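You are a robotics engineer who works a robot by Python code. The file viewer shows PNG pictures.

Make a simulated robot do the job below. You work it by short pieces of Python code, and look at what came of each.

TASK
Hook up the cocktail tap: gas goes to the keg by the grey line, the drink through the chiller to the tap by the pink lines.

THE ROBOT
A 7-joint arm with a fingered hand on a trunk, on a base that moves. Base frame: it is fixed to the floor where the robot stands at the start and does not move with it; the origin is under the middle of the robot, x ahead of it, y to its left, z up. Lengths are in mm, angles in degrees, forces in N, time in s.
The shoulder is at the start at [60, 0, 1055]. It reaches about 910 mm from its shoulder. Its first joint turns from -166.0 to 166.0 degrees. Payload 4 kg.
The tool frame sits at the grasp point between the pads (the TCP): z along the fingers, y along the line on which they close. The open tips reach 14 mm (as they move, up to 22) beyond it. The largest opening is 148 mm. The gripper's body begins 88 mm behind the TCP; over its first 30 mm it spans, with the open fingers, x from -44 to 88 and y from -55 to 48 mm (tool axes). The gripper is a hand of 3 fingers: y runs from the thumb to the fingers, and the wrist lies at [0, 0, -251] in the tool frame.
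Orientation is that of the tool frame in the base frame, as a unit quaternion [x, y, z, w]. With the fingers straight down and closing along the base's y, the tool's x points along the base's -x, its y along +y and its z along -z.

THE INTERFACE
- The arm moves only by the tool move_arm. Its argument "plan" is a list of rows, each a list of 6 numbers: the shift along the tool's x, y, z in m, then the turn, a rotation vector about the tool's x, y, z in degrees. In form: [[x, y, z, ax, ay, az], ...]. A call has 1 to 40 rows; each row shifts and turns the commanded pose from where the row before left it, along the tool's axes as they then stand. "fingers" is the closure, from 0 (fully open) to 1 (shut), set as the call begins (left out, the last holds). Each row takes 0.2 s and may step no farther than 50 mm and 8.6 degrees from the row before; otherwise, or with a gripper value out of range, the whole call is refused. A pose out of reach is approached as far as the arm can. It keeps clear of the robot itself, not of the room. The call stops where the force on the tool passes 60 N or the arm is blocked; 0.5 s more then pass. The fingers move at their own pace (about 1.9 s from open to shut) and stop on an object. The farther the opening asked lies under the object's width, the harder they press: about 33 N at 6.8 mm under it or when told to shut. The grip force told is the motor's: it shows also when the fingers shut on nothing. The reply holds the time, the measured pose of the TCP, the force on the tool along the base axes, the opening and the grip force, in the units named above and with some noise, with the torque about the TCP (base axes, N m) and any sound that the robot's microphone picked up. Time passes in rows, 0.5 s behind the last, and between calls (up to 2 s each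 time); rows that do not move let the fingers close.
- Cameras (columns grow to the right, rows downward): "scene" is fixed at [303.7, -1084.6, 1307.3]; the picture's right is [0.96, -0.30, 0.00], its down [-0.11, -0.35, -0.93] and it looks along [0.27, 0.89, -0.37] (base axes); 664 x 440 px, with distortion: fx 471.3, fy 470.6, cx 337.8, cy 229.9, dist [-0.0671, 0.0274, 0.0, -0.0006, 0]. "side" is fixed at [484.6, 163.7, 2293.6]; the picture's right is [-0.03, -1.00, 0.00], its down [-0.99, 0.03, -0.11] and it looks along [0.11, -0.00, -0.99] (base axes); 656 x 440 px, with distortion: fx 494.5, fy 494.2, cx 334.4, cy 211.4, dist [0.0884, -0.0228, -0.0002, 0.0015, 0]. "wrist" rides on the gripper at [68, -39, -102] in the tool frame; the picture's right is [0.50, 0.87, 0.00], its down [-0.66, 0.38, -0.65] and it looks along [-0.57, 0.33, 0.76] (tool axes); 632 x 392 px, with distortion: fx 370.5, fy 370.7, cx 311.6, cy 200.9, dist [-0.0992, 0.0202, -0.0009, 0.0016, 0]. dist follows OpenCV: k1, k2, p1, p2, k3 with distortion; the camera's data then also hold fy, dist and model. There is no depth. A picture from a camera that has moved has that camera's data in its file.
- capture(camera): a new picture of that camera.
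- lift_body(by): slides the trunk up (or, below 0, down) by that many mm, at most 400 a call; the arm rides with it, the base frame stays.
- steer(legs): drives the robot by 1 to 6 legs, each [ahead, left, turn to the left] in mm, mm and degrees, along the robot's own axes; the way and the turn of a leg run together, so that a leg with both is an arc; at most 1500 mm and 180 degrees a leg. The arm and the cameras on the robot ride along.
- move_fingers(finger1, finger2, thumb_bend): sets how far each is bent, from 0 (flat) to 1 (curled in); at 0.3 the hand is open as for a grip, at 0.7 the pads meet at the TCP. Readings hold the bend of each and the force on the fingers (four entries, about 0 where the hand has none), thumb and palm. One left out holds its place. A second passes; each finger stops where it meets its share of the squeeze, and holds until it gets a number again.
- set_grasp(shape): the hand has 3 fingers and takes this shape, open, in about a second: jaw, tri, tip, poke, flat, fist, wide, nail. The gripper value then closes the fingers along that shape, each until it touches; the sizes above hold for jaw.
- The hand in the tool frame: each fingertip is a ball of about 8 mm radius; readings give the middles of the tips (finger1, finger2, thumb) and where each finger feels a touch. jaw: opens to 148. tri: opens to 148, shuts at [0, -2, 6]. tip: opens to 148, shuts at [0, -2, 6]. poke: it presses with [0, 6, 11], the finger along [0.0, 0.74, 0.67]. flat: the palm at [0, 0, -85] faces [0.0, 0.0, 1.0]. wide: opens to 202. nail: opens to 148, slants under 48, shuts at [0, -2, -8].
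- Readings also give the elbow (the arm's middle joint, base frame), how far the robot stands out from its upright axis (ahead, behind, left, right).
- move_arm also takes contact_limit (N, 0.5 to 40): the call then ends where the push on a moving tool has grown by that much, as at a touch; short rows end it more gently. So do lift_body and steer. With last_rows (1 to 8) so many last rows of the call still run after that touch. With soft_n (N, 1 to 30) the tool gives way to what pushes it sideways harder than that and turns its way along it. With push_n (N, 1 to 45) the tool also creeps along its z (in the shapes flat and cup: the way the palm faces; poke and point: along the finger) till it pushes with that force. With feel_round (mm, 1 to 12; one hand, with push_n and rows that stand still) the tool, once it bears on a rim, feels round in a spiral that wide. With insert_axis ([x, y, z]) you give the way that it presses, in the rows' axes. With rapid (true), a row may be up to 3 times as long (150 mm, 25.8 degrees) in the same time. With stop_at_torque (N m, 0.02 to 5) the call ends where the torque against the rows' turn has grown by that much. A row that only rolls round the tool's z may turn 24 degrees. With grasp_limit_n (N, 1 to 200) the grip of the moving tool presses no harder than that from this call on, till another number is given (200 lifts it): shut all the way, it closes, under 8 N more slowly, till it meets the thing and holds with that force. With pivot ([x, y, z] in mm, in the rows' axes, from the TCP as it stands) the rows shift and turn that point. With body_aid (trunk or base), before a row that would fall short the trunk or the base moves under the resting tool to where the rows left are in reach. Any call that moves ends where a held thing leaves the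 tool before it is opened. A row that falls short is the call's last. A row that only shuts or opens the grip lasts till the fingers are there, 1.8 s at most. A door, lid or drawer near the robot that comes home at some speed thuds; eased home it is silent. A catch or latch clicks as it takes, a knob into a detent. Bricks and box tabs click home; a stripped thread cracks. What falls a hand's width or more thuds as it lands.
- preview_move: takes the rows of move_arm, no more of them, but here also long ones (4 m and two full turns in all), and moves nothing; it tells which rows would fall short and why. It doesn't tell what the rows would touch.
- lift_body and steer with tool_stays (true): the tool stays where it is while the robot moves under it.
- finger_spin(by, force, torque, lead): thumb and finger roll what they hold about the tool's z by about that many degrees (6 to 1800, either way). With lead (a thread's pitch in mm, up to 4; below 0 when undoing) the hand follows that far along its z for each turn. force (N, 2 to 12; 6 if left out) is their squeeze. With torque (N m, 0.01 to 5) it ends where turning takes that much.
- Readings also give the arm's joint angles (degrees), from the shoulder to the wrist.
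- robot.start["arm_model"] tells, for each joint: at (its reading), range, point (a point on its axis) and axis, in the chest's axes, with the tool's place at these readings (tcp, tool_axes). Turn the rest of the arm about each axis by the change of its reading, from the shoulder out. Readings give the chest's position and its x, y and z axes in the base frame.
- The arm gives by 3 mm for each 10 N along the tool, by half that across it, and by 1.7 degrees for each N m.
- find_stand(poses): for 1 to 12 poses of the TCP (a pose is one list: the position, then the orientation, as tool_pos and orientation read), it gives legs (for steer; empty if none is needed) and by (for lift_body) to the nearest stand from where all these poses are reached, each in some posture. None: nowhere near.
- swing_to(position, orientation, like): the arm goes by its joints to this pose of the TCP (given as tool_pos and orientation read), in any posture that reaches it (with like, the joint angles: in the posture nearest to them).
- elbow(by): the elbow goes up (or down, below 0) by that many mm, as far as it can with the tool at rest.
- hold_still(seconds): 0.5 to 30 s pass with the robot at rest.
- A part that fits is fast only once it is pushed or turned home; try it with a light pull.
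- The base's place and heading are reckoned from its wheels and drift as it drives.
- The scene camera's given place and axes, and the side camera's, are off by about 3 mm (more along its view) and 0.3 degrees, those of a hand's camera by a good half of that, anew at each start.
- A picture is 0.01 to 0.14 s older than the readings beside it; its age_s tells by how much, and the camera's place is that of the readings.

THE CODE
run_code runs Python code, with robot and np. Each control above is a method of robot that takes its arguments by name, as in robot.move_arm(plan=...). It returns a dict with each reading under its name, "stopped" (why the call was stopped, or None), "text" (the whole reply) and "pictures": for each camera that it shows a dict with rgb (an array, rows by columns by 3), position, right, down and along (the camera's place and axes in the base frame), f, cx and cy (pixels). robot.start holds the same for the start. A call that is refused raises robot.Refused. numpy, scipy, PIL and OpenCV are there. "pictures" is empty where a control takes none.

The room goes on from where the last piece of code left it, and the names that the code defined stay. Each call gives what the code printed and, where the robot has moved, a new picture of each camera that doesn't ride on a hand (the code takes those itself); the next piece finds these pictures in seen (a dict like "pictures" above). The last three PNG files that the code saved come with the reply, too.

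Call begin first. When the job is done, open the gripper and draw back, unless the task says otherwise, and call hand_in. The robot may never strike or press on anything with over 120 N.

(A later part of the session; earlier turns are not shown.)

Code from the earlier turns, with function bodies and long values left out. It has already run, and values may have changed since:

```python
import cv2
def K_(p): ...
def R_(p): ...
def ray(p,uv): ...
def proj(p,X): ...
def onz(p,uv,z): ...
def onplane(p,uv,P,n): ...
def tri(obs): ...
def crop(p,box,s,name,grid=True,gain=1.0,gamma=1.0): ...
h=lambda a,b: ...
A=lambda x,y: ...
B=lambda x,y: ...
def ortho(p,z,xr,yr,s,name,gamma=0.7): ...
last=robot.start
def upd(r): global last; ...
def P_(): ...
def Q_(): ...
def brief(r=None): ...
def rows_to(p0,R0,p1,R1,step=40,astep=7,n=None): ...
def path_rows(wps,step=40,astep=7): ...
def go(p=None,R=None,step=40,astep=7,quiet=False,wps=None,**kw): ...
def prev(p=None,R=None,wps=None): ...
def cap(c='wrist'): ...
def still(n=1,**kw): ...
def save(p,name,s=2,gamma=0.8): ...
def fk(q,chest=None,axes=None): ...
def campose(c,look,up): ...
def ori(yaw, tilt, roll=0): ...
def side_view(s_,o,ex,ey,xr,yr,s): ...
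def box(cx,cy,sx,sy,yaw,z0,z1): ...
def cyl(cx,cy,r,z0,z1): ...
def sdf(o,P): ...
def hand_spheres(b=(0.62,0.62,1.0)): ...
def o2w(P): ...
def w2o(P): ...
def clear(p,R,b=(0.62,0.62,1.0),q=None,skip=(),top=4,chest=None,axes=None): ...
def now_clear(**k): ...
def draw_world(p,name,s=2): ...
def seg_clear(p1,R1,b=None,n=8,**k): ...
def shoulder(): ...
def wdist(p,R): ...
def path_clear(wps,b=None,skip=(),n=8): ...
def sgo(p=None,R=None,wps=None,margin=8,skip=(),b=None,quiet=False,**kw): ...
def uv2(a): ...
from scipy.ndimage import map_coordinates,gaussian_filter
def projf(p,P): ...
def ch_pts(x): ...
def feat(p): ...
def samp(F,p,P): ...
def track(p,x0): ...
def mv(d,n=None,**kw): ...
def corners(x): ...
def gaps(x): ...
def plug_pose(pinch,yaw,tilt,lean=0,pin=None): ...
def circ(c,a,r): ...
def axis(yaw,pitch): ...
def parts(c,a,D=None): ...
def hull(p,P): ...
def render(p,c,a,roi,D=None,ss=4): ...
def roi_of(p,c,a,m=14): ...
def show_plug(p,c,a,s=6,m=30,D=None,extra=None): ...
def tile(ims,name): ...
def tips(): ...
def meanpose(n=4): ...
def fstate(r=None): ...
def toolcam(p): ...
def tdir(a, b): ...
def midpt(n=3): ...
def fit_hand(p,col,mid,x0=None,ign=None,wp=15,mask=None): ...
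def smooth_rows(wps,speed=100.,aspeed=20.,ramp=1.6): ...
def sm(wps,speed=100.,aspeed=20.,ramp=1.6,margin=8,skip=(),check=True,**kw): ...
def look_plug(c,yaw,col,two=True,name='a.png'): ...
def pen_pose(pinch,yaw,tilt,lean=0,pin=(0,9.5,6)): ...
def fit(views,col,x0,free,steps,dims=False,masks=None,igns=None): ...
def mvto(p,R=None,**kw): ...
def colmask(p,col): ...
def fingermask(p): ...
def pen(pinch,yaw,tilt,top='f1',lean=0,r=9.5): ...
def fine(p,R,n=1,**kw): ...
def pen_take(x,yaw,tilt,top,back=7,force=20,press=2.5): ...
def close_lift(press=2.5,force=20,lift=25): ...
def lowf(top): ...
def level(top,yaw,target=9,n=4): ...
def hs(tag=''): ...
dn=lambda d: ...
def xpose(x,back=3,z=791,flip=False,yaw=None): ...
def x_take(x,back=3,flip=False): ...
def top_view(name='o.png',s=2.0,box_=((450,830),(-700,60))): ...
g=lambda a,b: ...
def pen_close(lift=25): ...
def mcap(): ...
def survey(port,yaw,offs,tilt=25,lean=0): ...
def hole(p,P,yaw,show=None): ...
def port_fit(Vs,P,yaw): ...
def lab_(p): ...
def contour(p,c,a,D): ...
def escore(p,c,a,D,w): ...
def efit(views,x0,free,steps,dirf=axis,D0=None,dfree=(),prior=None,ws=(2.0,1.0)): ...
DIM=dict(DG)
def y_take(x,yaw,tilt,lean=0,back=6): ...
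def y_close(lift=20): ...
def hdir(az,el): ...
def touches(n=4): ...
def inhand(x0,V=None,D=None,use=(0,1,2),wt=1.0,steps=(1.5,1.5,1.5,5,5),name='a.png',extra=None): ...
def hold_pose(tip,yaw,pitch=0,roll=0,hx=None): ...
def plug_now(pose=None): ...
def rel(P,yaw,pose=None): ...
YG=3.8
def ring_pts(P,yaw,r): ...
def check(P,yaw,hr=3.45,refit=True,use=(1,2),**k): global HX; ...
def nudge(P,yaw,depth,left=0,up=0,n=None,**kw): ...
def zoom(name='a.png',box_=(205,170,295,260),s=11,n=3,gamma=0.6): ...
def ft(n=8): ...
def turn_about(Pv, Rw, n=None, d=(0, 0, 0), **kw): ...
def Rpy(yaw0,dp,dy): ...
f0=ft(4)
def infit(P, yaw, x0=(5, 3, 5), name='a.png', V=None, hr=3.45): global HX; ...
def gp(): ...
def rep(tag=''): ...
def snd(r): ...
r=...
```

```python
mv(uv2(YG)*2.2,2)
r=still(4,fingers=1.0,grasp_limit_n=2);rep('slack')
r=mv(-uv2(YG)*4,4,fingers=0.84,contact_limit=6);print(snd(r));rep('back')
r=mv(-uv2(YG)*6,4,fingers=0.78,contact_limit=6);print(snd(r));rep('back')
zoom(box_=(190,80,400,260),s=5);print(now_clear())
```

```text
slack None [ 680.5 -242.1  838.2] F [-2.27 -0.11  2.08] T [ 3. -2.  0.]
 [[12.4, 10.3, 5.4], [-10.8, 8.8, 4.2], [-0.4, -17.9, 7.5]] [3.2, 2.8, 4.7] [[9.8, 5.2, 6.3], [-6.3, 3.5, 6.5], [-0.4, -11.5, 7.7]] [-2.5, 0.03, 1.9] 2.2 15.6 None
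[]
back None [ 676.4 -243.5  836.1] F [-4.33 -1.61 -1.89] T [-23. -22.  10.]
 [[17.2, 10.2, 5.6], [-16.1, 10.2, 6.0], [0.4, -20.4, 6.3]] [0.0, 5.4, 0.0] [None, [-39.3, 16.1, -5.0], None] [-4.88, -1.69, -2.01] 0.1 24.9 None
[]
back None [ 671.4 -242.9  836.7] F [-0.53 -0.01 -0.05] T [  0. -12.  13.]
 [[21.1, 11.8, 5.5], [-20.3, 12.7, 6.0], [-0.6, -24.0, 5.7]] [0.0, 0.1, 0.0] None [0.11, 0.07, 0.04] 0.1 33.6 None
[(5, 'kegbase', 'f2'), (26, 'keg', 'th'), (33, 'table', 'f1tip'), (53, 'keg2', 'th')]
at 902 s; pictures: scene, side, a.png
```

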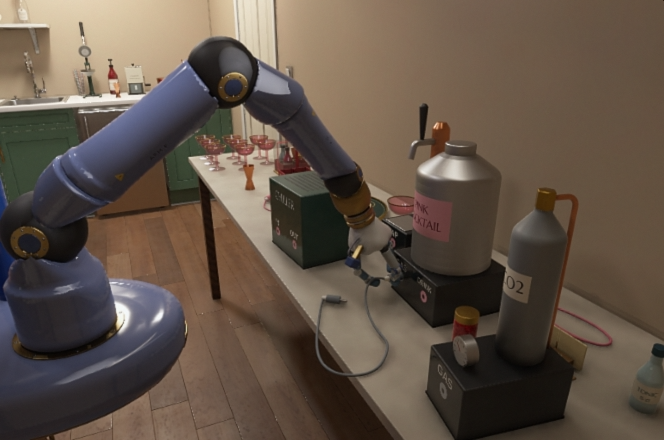

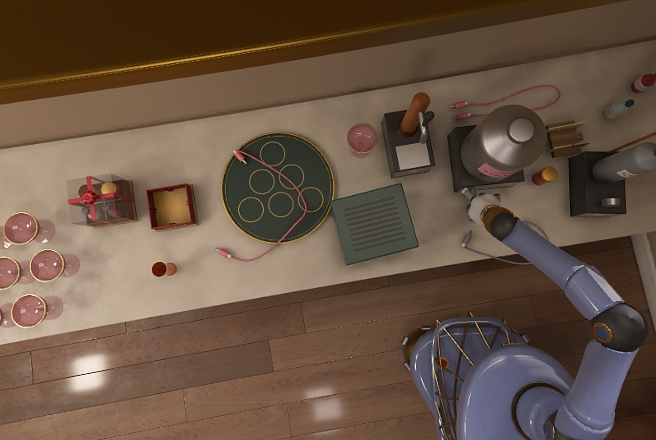

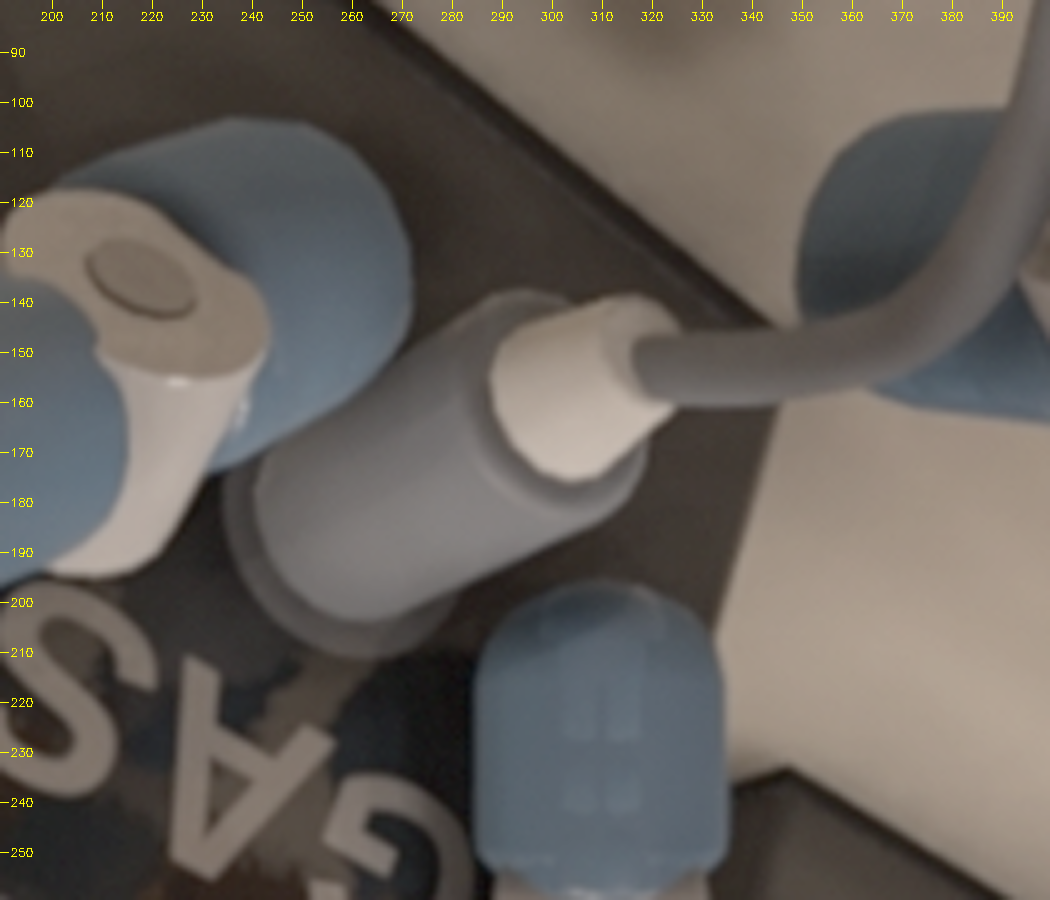

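```python
r=mv(-uv2(YG)*5+uv2(YG+90)*4+[0,0,12],5,contact_limit=4);print(r['stopped'],r['force'])
r=mv(-uv2(YG)*12+uv2(YG+90)*8+[0,0,50],10,contact_limit=4);print(r['stopped'],r['force'])
V=cap();save(V,'a.png',2);print(now_clear())
s_=top_view('o.png',2.0,((400,830),(-700,-100)))
```

```text
None [1.1, -0.5, -0.6]
None [0.0, 0.4, 0.3]
[(36, 'kegbase', 'f2tip'), (40, 'keg', 'thtip'), (68, 'keg2', 'thtip'), (94, 'table', 'f1tip')]
at 906 s; pictures: scene, side, a.png, o.png
```

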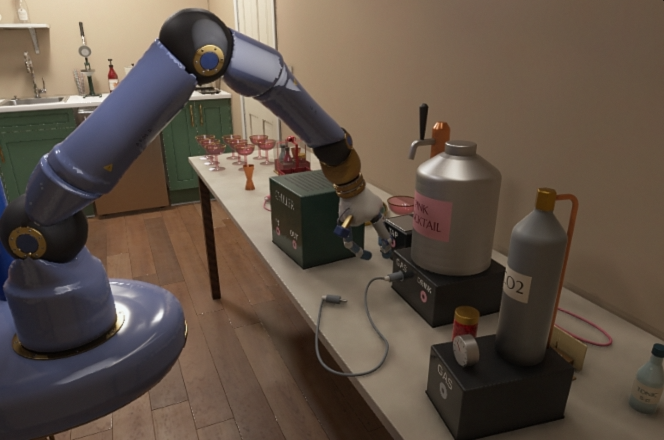

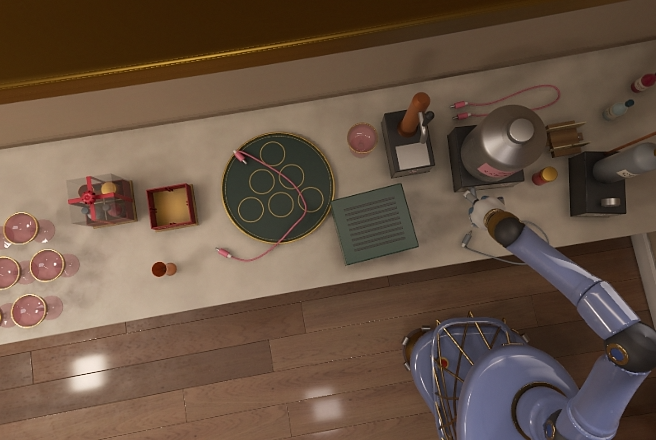

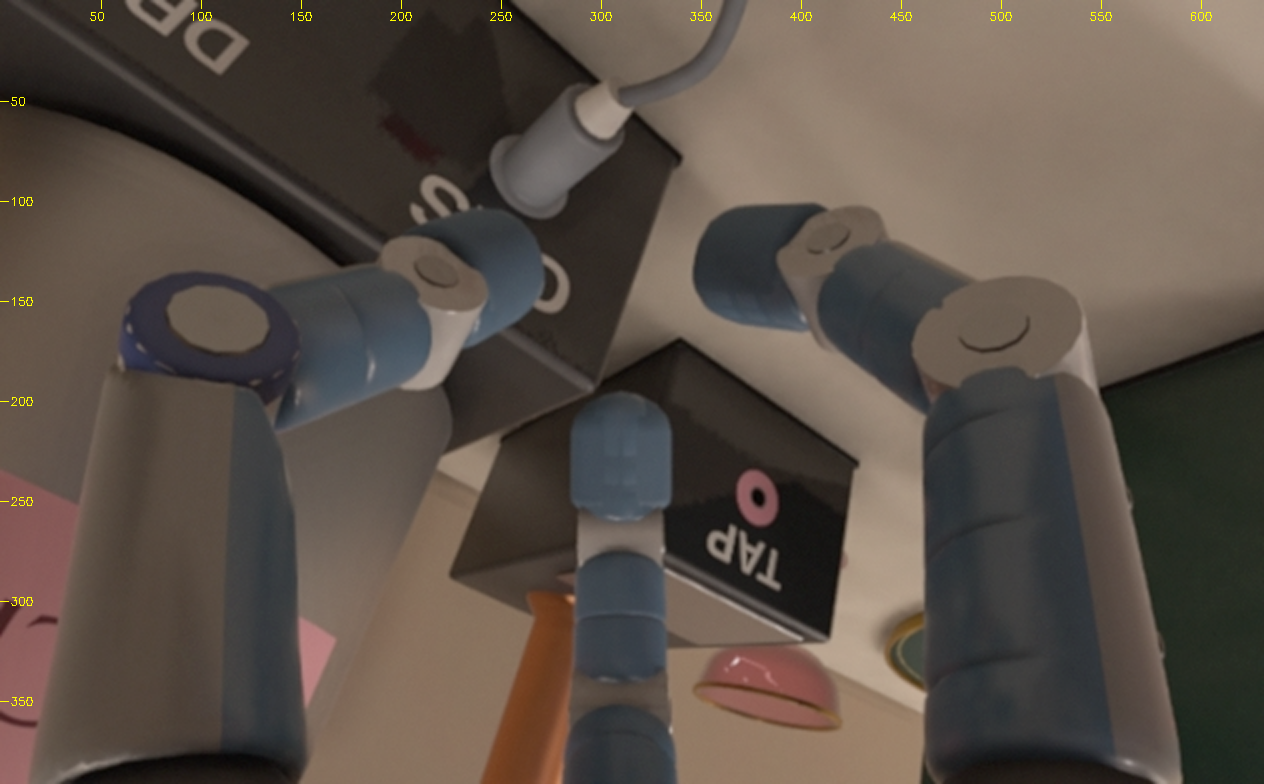

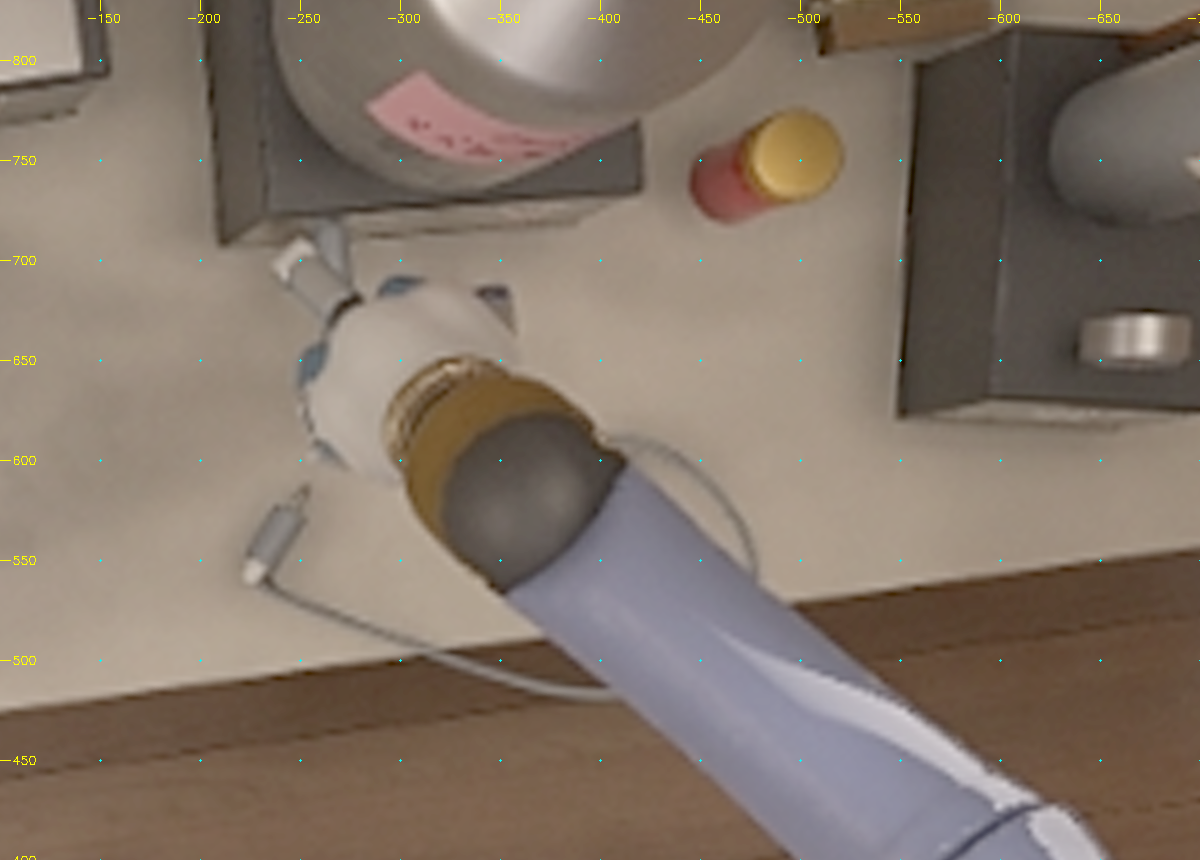

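```python
x1=np.array([556,-236,789.5,-31,0.])
p,R=xpose(x1,7,flip=True)
sgo(p+[20,0,90],R,step=25,fingers=0.74)
Vs=[mcap()]
sgo(p+[0,0,45],R,step=25);Vs.append(mcap())
x1,_,s=efit(Vs,x1,[0,1,3],(4,4,6));print(x1,s)
tile([show_plug(v,x1[:3],axis(*x1[3:5]),5,30) for v in Vs],'a.png')
```

```text
at [ 572.2 -228.7  888.4] q [8.5, 41.5, 34.7, 91.6, -27.3, 55.4, -23.3] F [0.4, -0.6, -1.4] path [(41, 'kegbase', 'f2tip', 0.12), (53, 'keg', 'thtip', 0.12)] now [(80, 'keg', 'f2'), (88, 'kegbase', 'f2')]
at [ 551.5 -228.6  840.9] q [7.3, 43.2, 32.2, 98.0, -29.7, 47.5, -20.2] F [0.3, -0.6, -0.2] path [(47, 'table', 'f1tip', 1.0), (83, 'keg', 'f2', 0.12)] now [(46, 'table', 'f1tip'), (88, 'kegbase', 'f2')]
[ 556.49 -230.35  789.5   -32.13    0.  ] 257.6
at 911 s; pictures: scene, side, a.png
```

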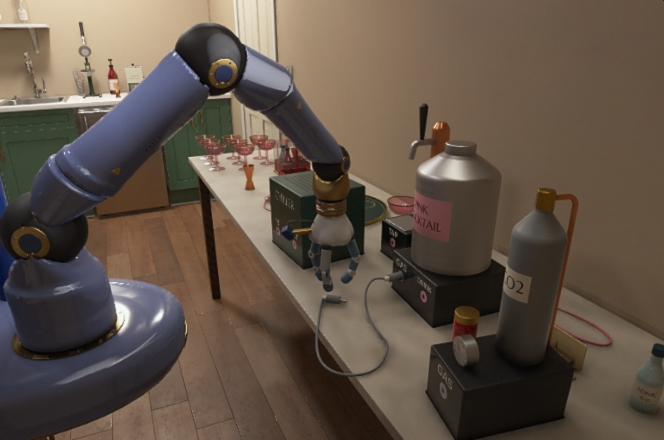

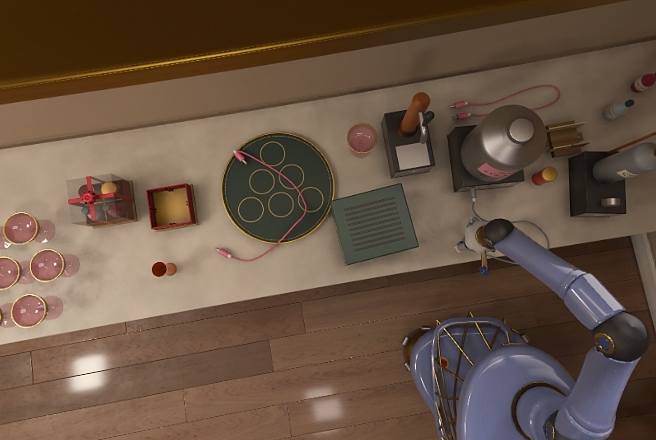

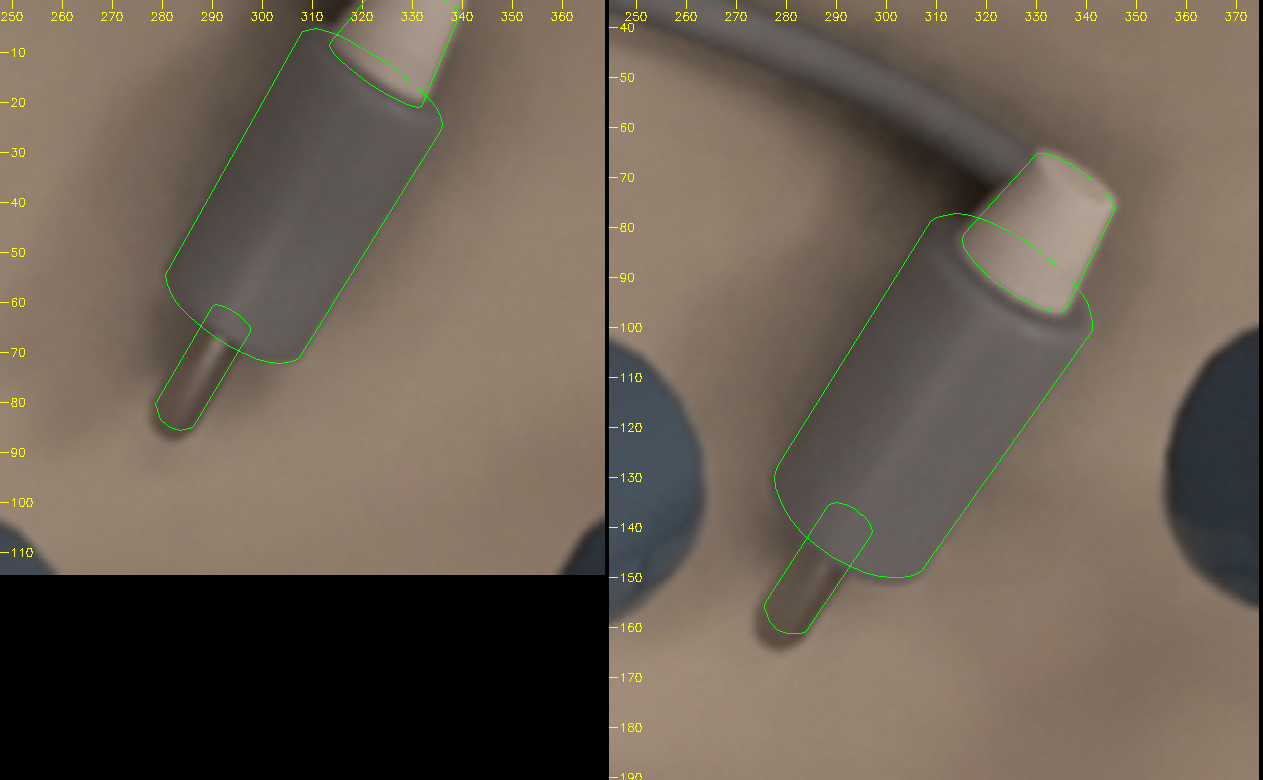

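```python
DIM['pl']=15.3
x_take(x1,back=6,flip=True)
HX=inhand(np.array([-6,-5.5,7,186,-2.]),name='b.png',use=(1,2))
```

```text
touch [[ 542.26 -199.01  789.24]
 [ 582.31 -223.6   789.32]
 [ 539.85 -246.93  789.35]] [[23.6, 11.9, 15.0], None, None] [ 0.13 -0.68 -1.7 ]
shut [[6.8, 4.8, 2.0], [-8.6, 6.2, 1.8], [0.3, -16.5, 4.8]] [8.1, 9.1, 16.0] [[5.9, 0.2, 2.0], [-6.0, 1.4, 3.1], [-0.1, -16.1, 5.0]] [-0.13, 0.23, 1.11] 14.9 20.3 None
wait [[4.8, 4.3, 1.0], [-6.8, 6.3, 1.7], [0.3, -16.5, 4.8]] [14.9, 15.2, 17.1] [[2.5, 1.9, 1.4], [-4.0, 3.4, 1.7], [0.2, -16.3, 4.1]] [-0.12, 0.16, 0.58] 19.8 20.3 None
None
up [[4.8, 4.3, 1.0], [-6.0, 6.8, 2.1], [0.3, -16.5, 4.8]] [15.2, 15.4, 17.0] [[1.6, 1.8, 1.6], [-4.0, 2.8, 2.5], [0.3, -16.1, 4.6]] [0.08, 0.2, -0.33] 20.2 20.3 None
in hand [-13.53  -7.12   6.77 183.82  13.19] score 80.0 tip [-42.97  -9.08  13.68] touch s,r [(-16.8, 8.1), (-10.9, 9.7), (-13.0, 9.4)]
at 927 s; pictures: scene, side, a.png, b.png
```

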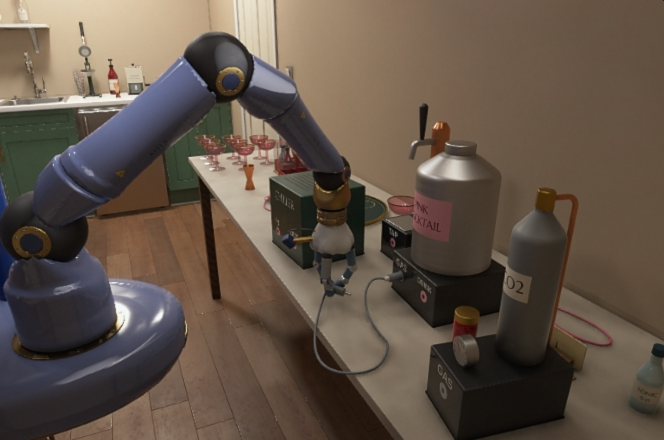

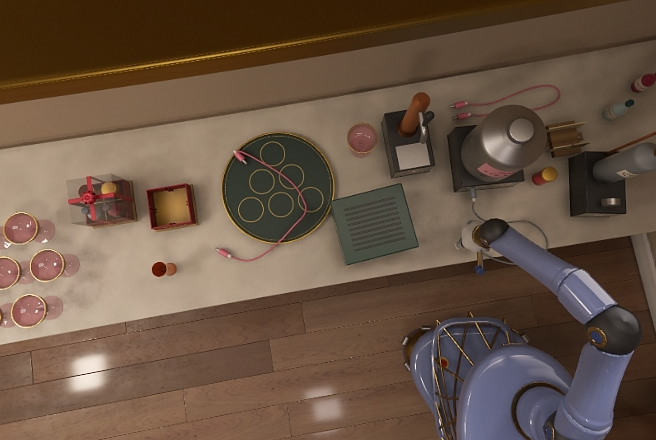

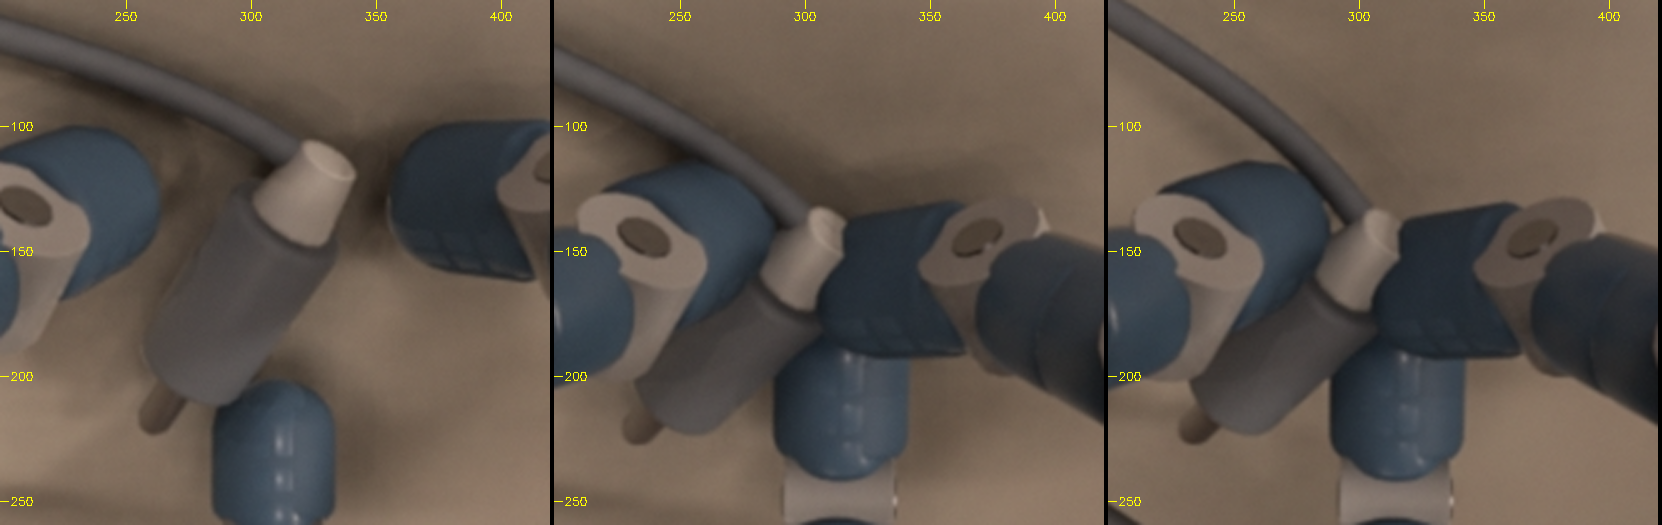

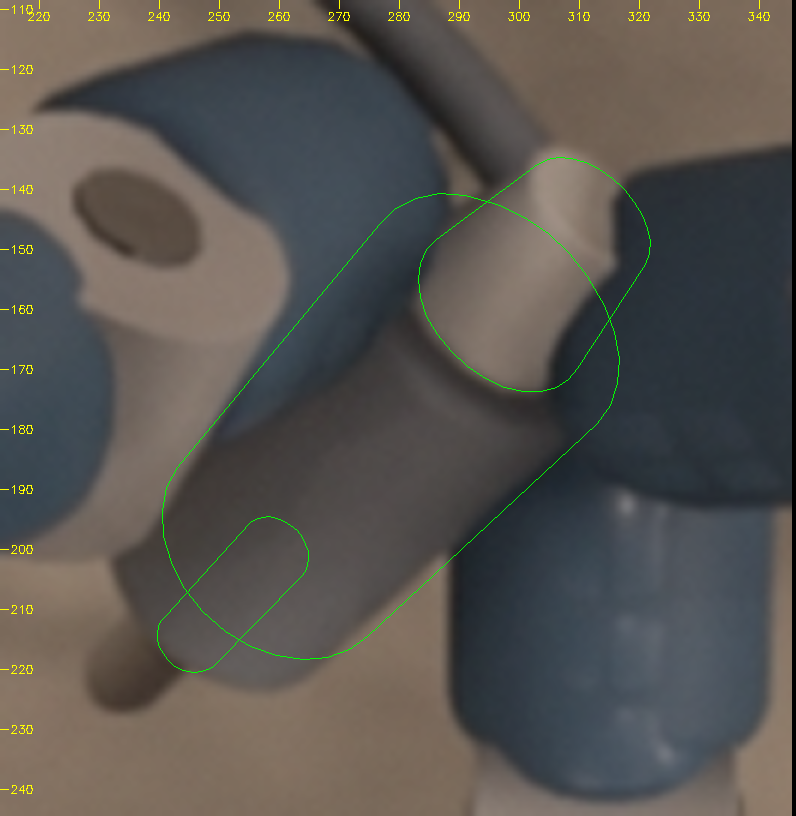

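```python
HX=inhand(np.array([-17,-9,7,193,3.]),name='b.png',use=(1,2))
still(8);hs()
HX=inhand(HX,name='a.png',use=(1,2))
```

```text
in hand [-15.01  -8.99   5.64 187.9    5.14] score 98.0 tip [-44.9  -13.13   8.35] touch s,r [(-18.5, 8.7), (-12.9, 10.9), (-13.9, 9.2)]
 [[4.8, 4.3, 1.0], [-6.0, 6.8, 2.1], [0.3, -16.5, 4.8]] [15.3, 15.5, 17.0] [[1.5, 2.5, 1.6], [-4.1, 3.4, 1.4], [-0.2, -14.7, 5.0]] [0.12, -0.09, -0.13] 20.4 20.3 None
in hand [-15.43  -8.84   6.14 188.14   4.73] score 99.6 tip [-45.32 -13.12   8.64] touch s,r [(-18.8, 8.8), (-13.4, 10.6), (-14.4, 9.2)]
at 931 s; pictures: scene, side, b.png, a.png
```

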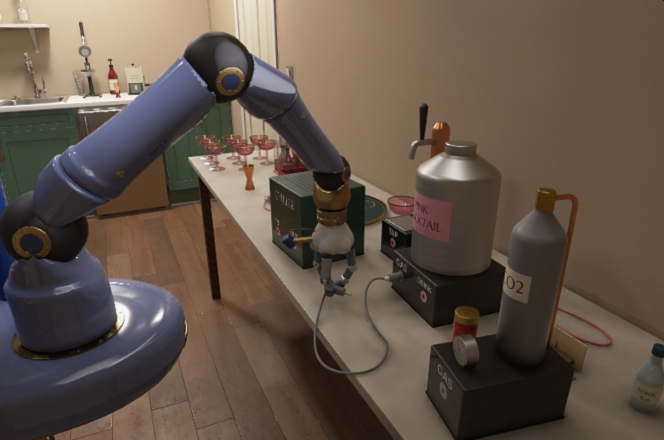

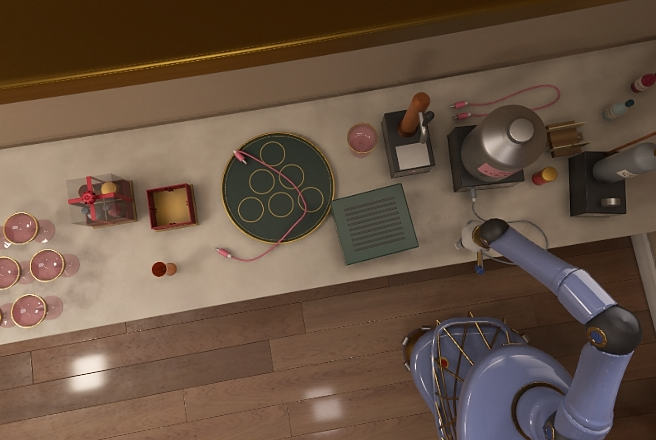

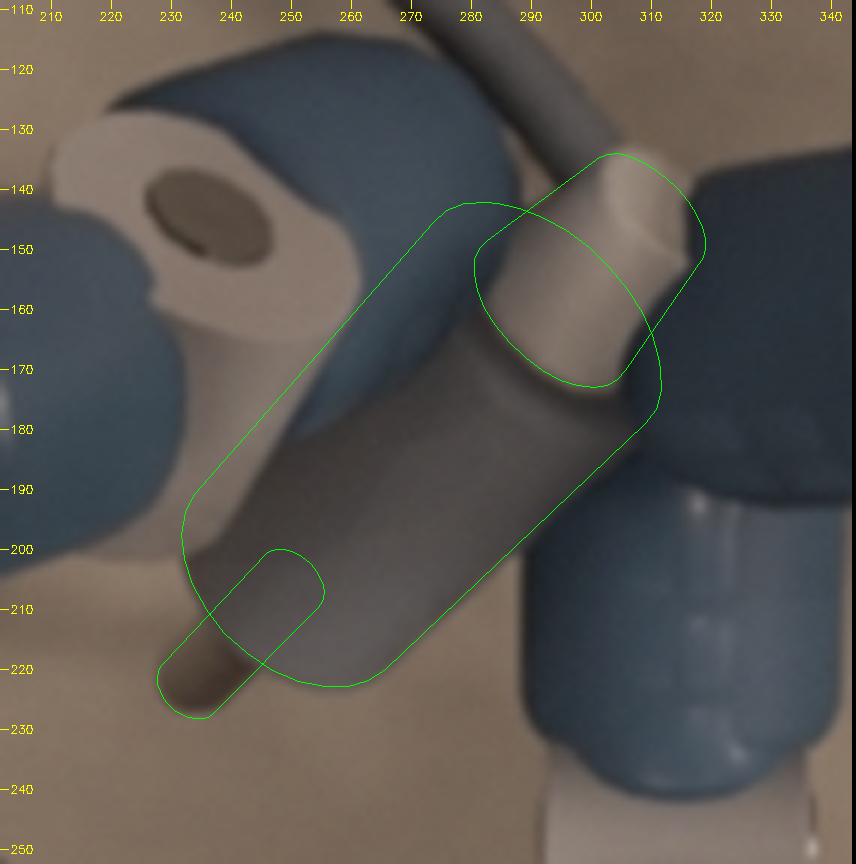

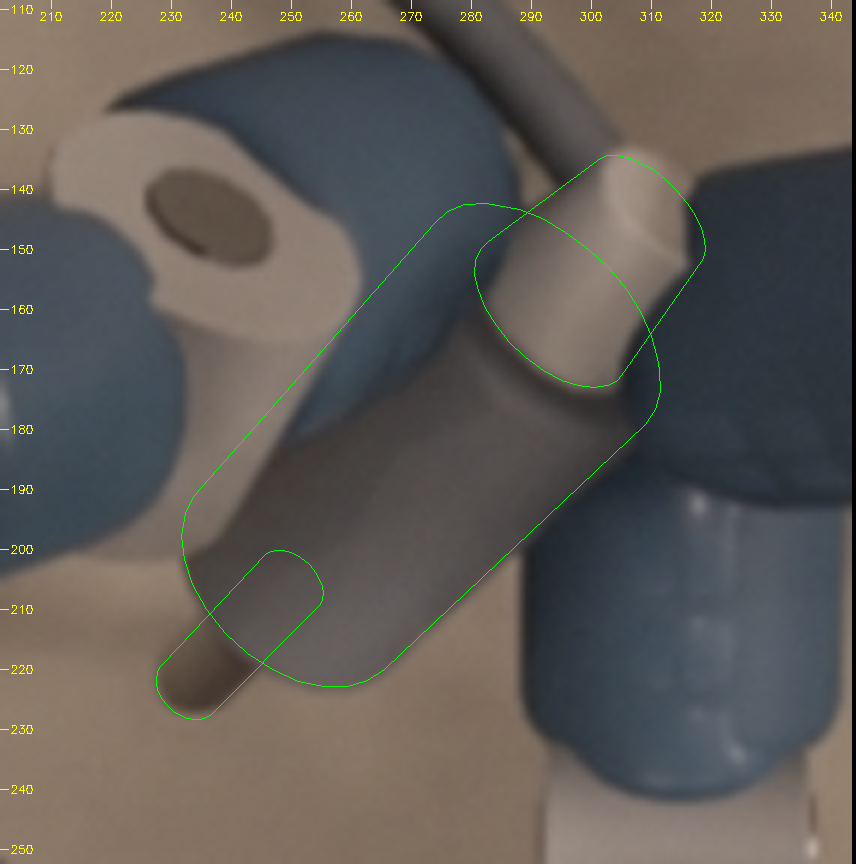

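```python
PC=w2o(np.array([617,-603,830.]));YC=-2.8
print(PC)
for el in (5,12,20):
    a0=hdir(*HX[3:5]);g_=HX[:3]-a0*14;hx=np.r_[g_+hdir(HX[3],el)*14,HX[3],el]
    print(el,[clear(*hold_pose(PC+uv2(YC)*dep,YC,0,0,hx),last['bend'],top=2) for dep in (5,10,15)])
w1=hold_pose([570,-310,1120],-20,15);w2=hold_pose([490,-430,1180],-10,25)
sm([w1,w2],speed=80)
hs()
```

```text
[ 610. -601.  830.]
5 [[(6, 'co2base', 'f2'), (14, 'gauge', 'palm')], [(1, 'co2base', 'f2'), (10, 'gauge', 'palm')], [(-4, 'co2base', 'f2'), (6, 'gauge', 'palm')]]
12 [[(12, 'co2base', 'f2'), (26, 'gauge', 'f2')], [(7, 'co2base', 'f2'), (22, 'gauge', 'f2')], [(3, 'co2base', 'f2'), (18, 'gauge', 'palm')]]
20 [[(20, 'co2base', 'f2'), (33, 'gauge', 'f2')], [(15, 'co2base', 'f2'), (28, 'gauge', 'f2')], [(10, 'co2base', 'f2'), (24, 'gauge', 'f2')]]
at [ 448.8 -416.4 1165.3] q [27.9, -20.9, 15.1, 117.5, 7.4, 53.6, -102.4] path [(61, 'table', 'thtip', 0.12), (106, 'kegbase', 'f2', 0.12)] now [(277, 'co2', 'thtip'), (278, 'keg', 'f2tip')]
 [[4.0, 4.1, 1.0], [-6.0, 6.8, 2.1], [0.3, -16.5, 4.8]] [16.1, 16.2, 16.9] [[1.2, 2.1, 1.2], [-4.0, 3.2, 1.2], [-0.2, -16.0, 4.1]] None 20.0 19.9 None
at 939 s; pictures: scene, side
```

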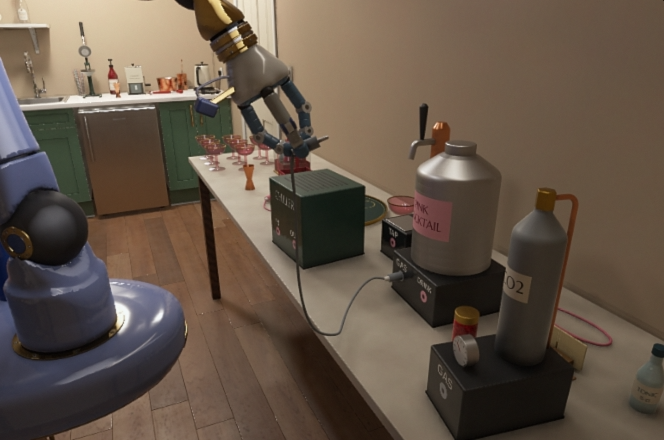

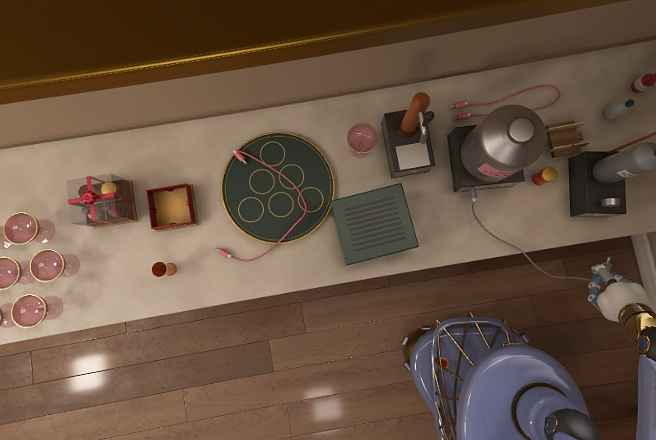

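```python
w3=hold_pose([480,-570,1020],-5,15);w4=hold_pose(PC-uv2(YC)*45+[0,0,10],YC+2,8)
sm([w3,w4],speed=80)
hs();V=check(PC,YC,refit=False);save(V,'b.png',2)
```

```text
at [ 518.7 -589.8  838.3] q [29.8, 33.9, -1.6, 109.6, 17.3, 26.5, -143.2] path [(45, 'table', 'thtip', 2.0), (64, 'co2base', 'f2', 2.0)] now [(45, 'table', 'thtip'), (63, 'co2base', 'f2')]
 [[4.0, 4.1, 1.0], [-6.0, 6.8, 2.1], [0.3, -16.5, 4.8]] [0.1, 16.7, 17.1] [None, [-3.7, 2.8, 2.8], [-0.3, -16.7, 3.7]] None 20.2 20.0 None
{'depth': -44.1, 'left': 2.2, 'up': 10.4, 'dyaw': 2.4, 'pitch': 8.1}
at 946 s; pictures: scene, side, a.png, b.png
```

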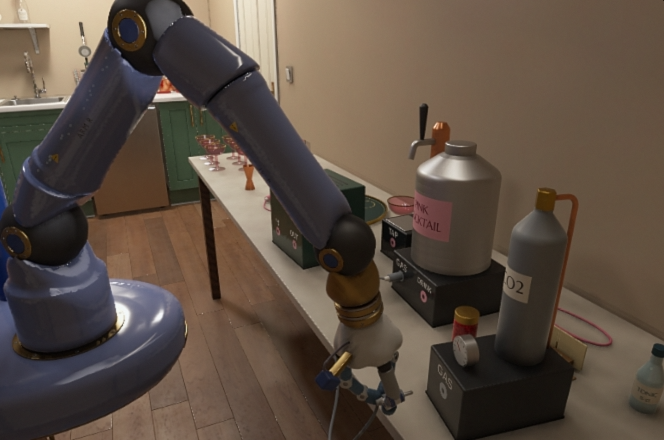

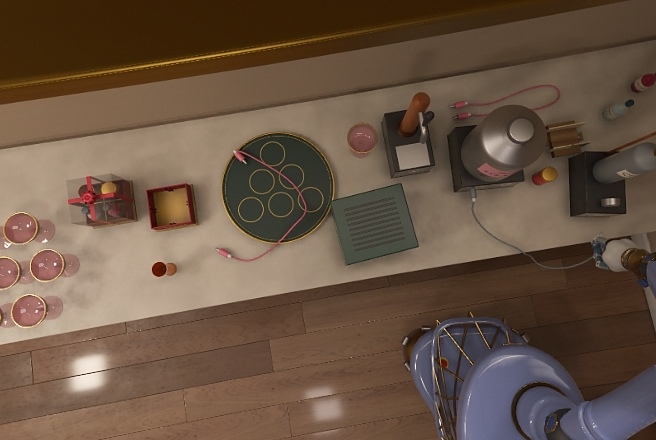

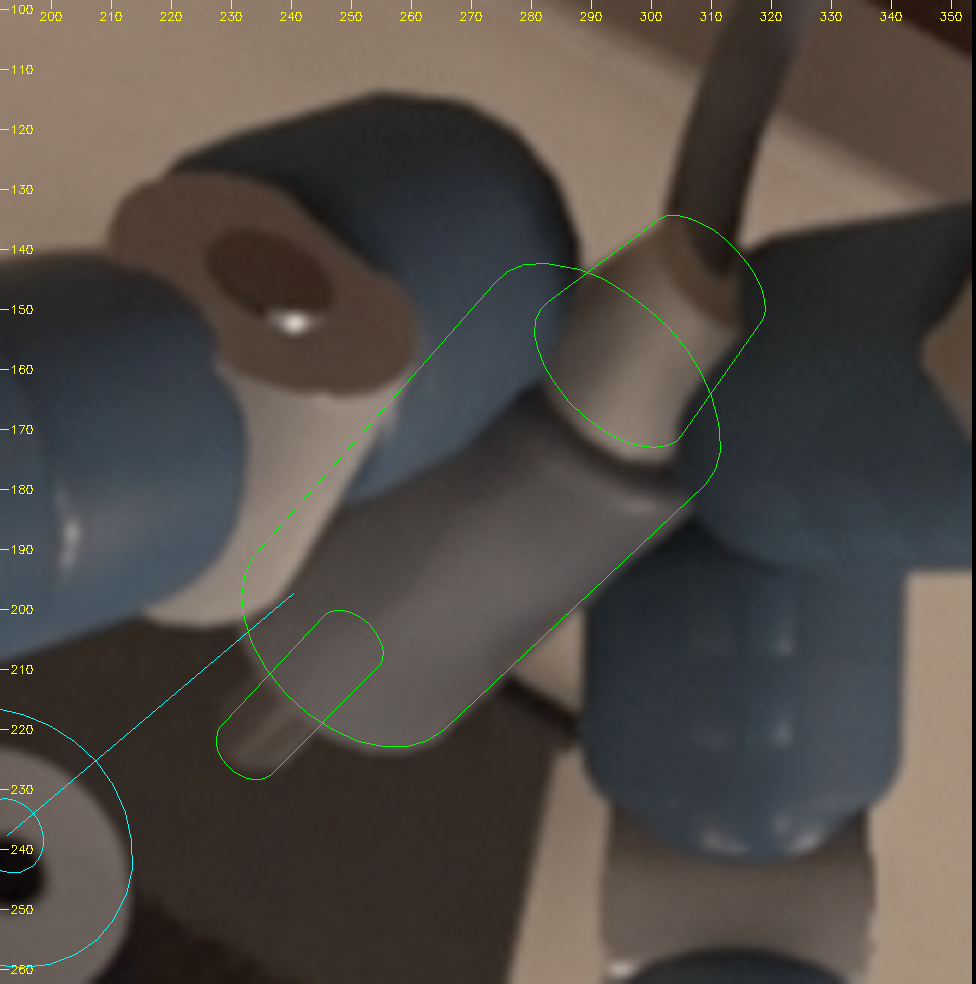

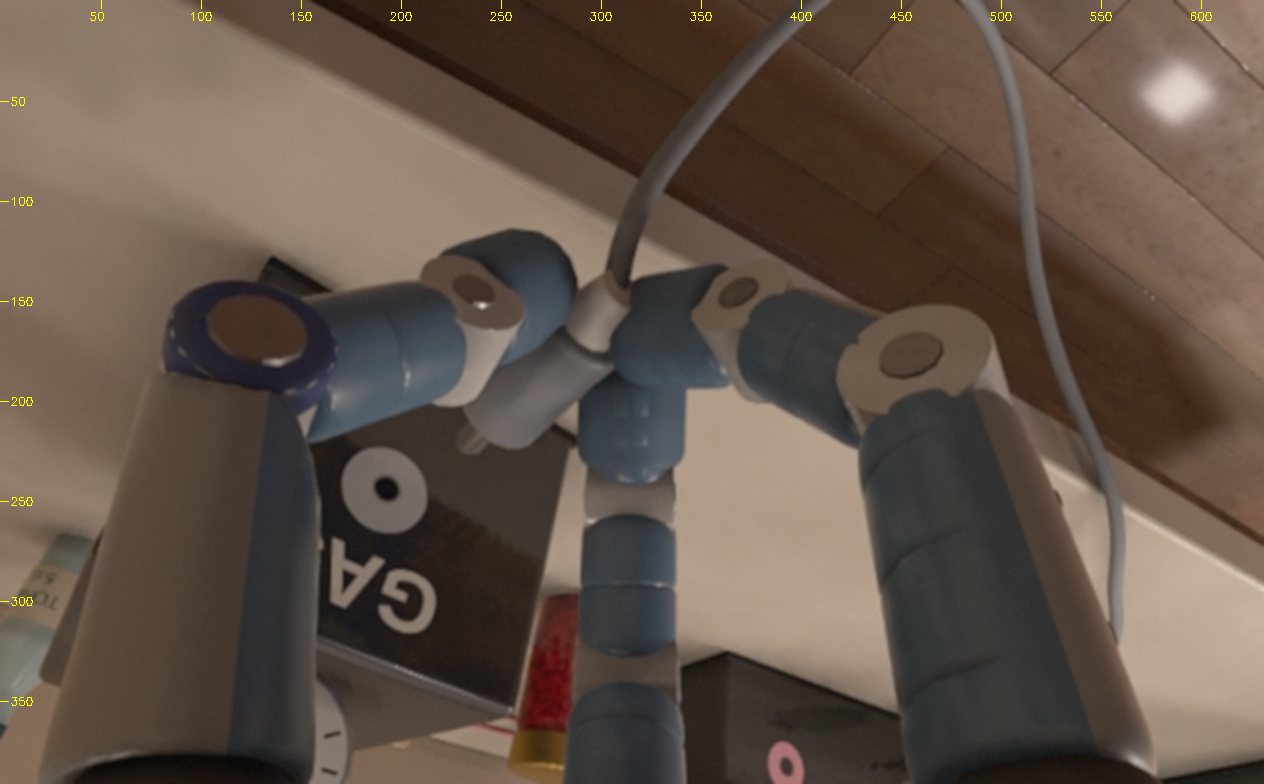

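```python
from scipy.optimize import least_squares
def ring_edges(v,P,yaw,r,sign,span,pink=False,n=72):
    a=np.linspace(0,2*np.pi,n,endpoint=False);E=np.outer(np.cos(a),uv2(yaw+90))+np.outer(np.sin(a),[0,0,1])
    uv=projf(v,P+E*r);tg=np.roll(uv,-1,0)-np.roll(uv,1,0);N=np.c_[tg[:,1],-tg[:,0]];N/=np.linalg.norm(N,axis=1)[:,None]
    c=projf(v,P[None])[0];N*=np.sign(np.sum((uv-c)*N,1))[:,None]
    im=v['rgb'].astype(float);I=gaussian_filter((im[...,0]-im[...,1]) if pink else im.mean(2),0.6)
    s=np.arange(-span,span+.01,0.25);out=[]
    for u,nn in zip(uv,N):
        pts=u+np.outer(s,nn);pr=map_coordinates(I,[pts[:,1],pts[:,0]],order=1,mode='nearest');g=np.gradient(pr)*sign*4;k=int(g.argmax())
        if 1<k<len(s)-2 and g[k]>(3 if pink else 5):
            w=np.clip(g[max(k-5,0):k+6]-g[k]*0.5,0,None);sk=(w*s[max(k-5,0):k+6]).sum()/w.sum();out.append(u+nn*sk)
    return np.array(out).reshape(-1,2)
def ringfit(Vs,P,yaw,hr=3.45,RR=12.,pink=False,free='pyr',spans=(8,4,2.5),name='a.png',inner=True):
    P=np.array(P,float)
    for sp in spans:
        D=[]
        for v in Vs:
            D.append((v,ring_edges(v,P,yaw,RR,-1,sp,pink),0))
            if sp<5 and inner: D.append((v,ring_edges(v,P,yaw,hr,1,min(sp,2.5),pink,24),1))
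        def res(x):
            Pp=x[:3];yw=x[3] if 'y' in free else yaw;o=[]
            for v,uv,k in D:
                if len(uv)==0: continue
                X=np.array([onplane(v,u,Pp,uv2(yw)) for u in uv]);o.append(np.linalg.norm(X-Pp,axis=1)-((x[4] if 'r' in free else RR) if k==0 else x[5]))
            return np.r_[np.concatenate(o),0.02*(x[3]-yaw),0.05*(x[4]-RR),0.05*(x[5]-hr),0.01*(x[:3]-P)]
        r=least_squares(res,np.r_[P,yaw,RR,hr],loss='cauchy',f_scale=0.25);P=r.x[:3]
        if 'y' in free: yaw=r.x[3]
        if 'r' in free: RR=r.x[4]
    print('ring',r.x,'med',np.median(np.abs(r.fun)).round(2),[len(d[1]) for d in D])
    if name:
        ims=[]
        for v in Vs:
            c=projf(v,P[None])[0];b=(int(c[0])-35,int(c[1])-35,int(c[0])+35,int(c[1])+35);im=crop(v,b,5,None,gamma=0.7)
            for rr in (RR,r.x[5]): cv2.polylines(im,[np.round((projf(v,ring_pts(P,yaw,rr))-np.maximum(b[:2],0)+.5)*5).astype(np.int32)],True,(0,255,255),1)
            ims.append(im)
        tile(ims,name)
    return P,yaw
Vs=[V]
for d in [uv2(YC+90)*-22+[0,0,-8],uv2(YC)*20+uv2(YC+90)*10+[0,0,-12],uv2(YC+90)*10+[0,0,10]]:
    r=mv(d,6,contact_limit=5);Vs.append(mcap())
print(rel(PC,YC))
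PCn,yn=ringfit(Vs,PC+[0,0,3],YC)
```

```text
{'depth': -22.5, 'left': 0.7, 'up': 2.1, 'dyaw': 2.5, 'pitch': 8.3}
ring [ 621.71 -596.9   826.7    -2.69   12.55    3.53] med 0.23 [72, 24, 72, 24, 72, 24, 54, 16]
at 955 s; pictures: scene, side, a.png
```

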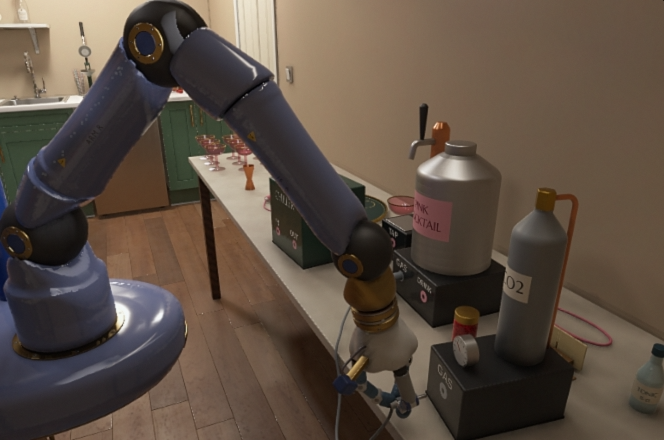

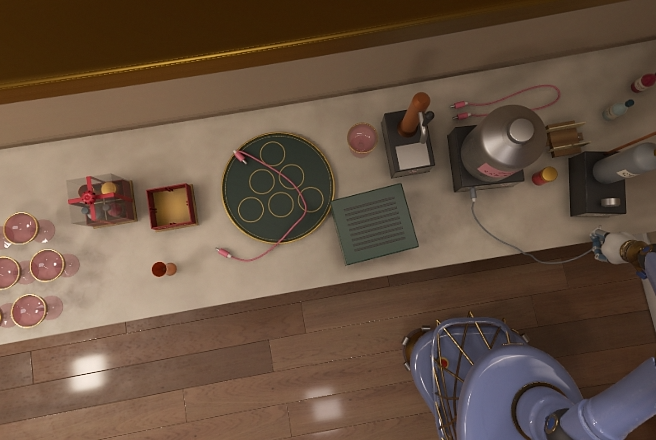

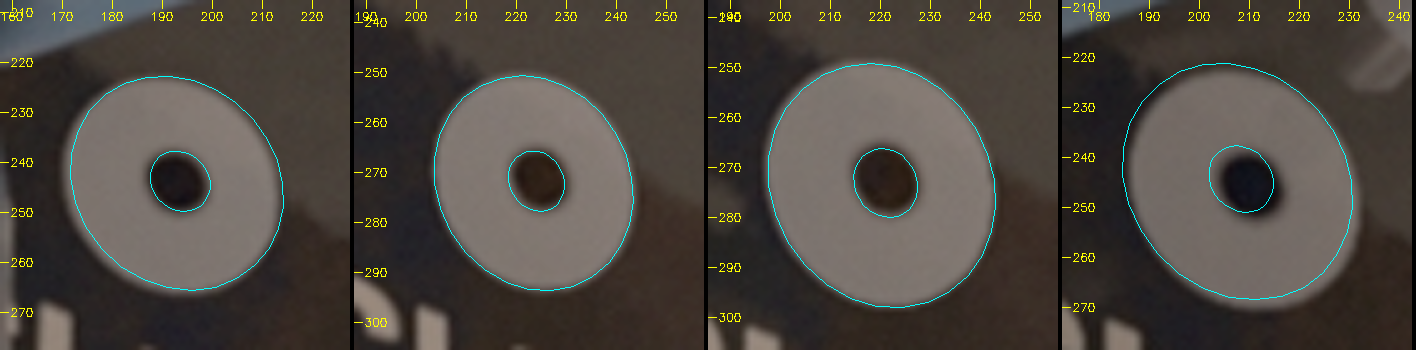

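```python
Ps=[]
for v in Vs:
    P0=v['position']+(PCn-v['position'])*12/12.55
    Pk,_=ringfit([v],P0,YC,free='p',name=None,spans=(5,3,2));Ps.append(Pk)
print(np.mean(Ps,0))
```

```text
ring [ 613.23 -599.12  831.78   -2.8    12.      3.35] med 0.04 [72, 24]
ring [ 613.38 -599.52  830.66   -2.8    12.      3.41] med 0.04 [72, 24]
ring [ 614.18 -599.53  830.21   -2.8    12.      3.43] med 0.05 [72, 24]
ring [ 614.58 -597.72  831.11   -2.8    12.      3.35] med 0.04 [72, 24]
[ 613.84 -598.97  830.94]
at 955 s; pictures: none, as the robot has not moved
```

```python
PC=np.mean(Ps,0)
def look(P,yaw,pink=False,hr=3.45,refit=False,use=(1,2),spans=(6,3,2),name='a.png',inner=False):
    global HX
    V=mcap();pose=(V['tool_pos'],V['tool_R'])
    Pn,_=ringfit([V],P,yaw,hr=hr,pink=pink,free='p',name=None,spans=spans,inner=inner)
    toT=lambda X:pose[1].inv().apply(X-pose[0])
    ex=[toT(ring_pts(Pn,yaw,hr)),toT(ring_pts(Pn,yaw,12)),toT(np.array([Pn,Pn-uv2(yaw)*50]))]
    if refit: HX=inhand(HX,V,use=use,extra=ex,steps=(1,1,1,3,3),name=name)
    elif name: tile([show_plug(toolcam(V),HX[:3],hdir(*HX[3:5]),6,45,extra=ex)],name)
    e=rel(Pn,yaw,pose);print(e);return Pn,e
def goto_rel(e,yaw,depth,left=0,up=0,**kw):
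    d=uv2(yaw)*(depth-e['depth'])+uv2(yaw+90)*(left-e['left'])+np.array([0,0,up-e['up']])
    r=mv(d,max(2,int(np.linalg.norm(d)/2)),**kw);print('move',d,r['stopped']);return r
t,yw,pt=plug_now(meanpose(3))
r=turn_about(t,Rpy(YC,10-pt,YC+2-yw),contact_limit=4)
Pn,e=look(PC,YC,refit=True,name=None)
goto_rel(e,YC,-8,contact_limit=3)
Pn,e=look(Pn,YC);print(now_clear())
```

```text
ring [ 614.07 -599.3   830.31   -2.8    12.      3.45] med 0.02 [72]
in hand [-16.92  -8.57   7.   186.41   6.52] score 111.3 tip [-46.84 -11.93  10.44] touch s,r [None, (-14.6, 10.5), (-16.1, 9.2)]
{'depth': -25.4, 'left': -0.2, 'up': -0.6, 'dyaw': 3.7, 'pitch': 8.1}
move [17.39 -0.65  0.6 ] None
ring [ 614.04 -598.3   831.43   -2.8    12.      3.45] med 0.04 [64]
{'depth': -8.5, 'left': -1.0, 'up': 0.3, 'dyaw': 3.7, 'pitch': 8.0}
[(26, 'co2base', 'f2'), (36, 'table', 'thtip'), (39, 'gauge', 'f2'), (104, 'co2', 'f2')]
at 962 s; pictures: scene, side, a.png
```

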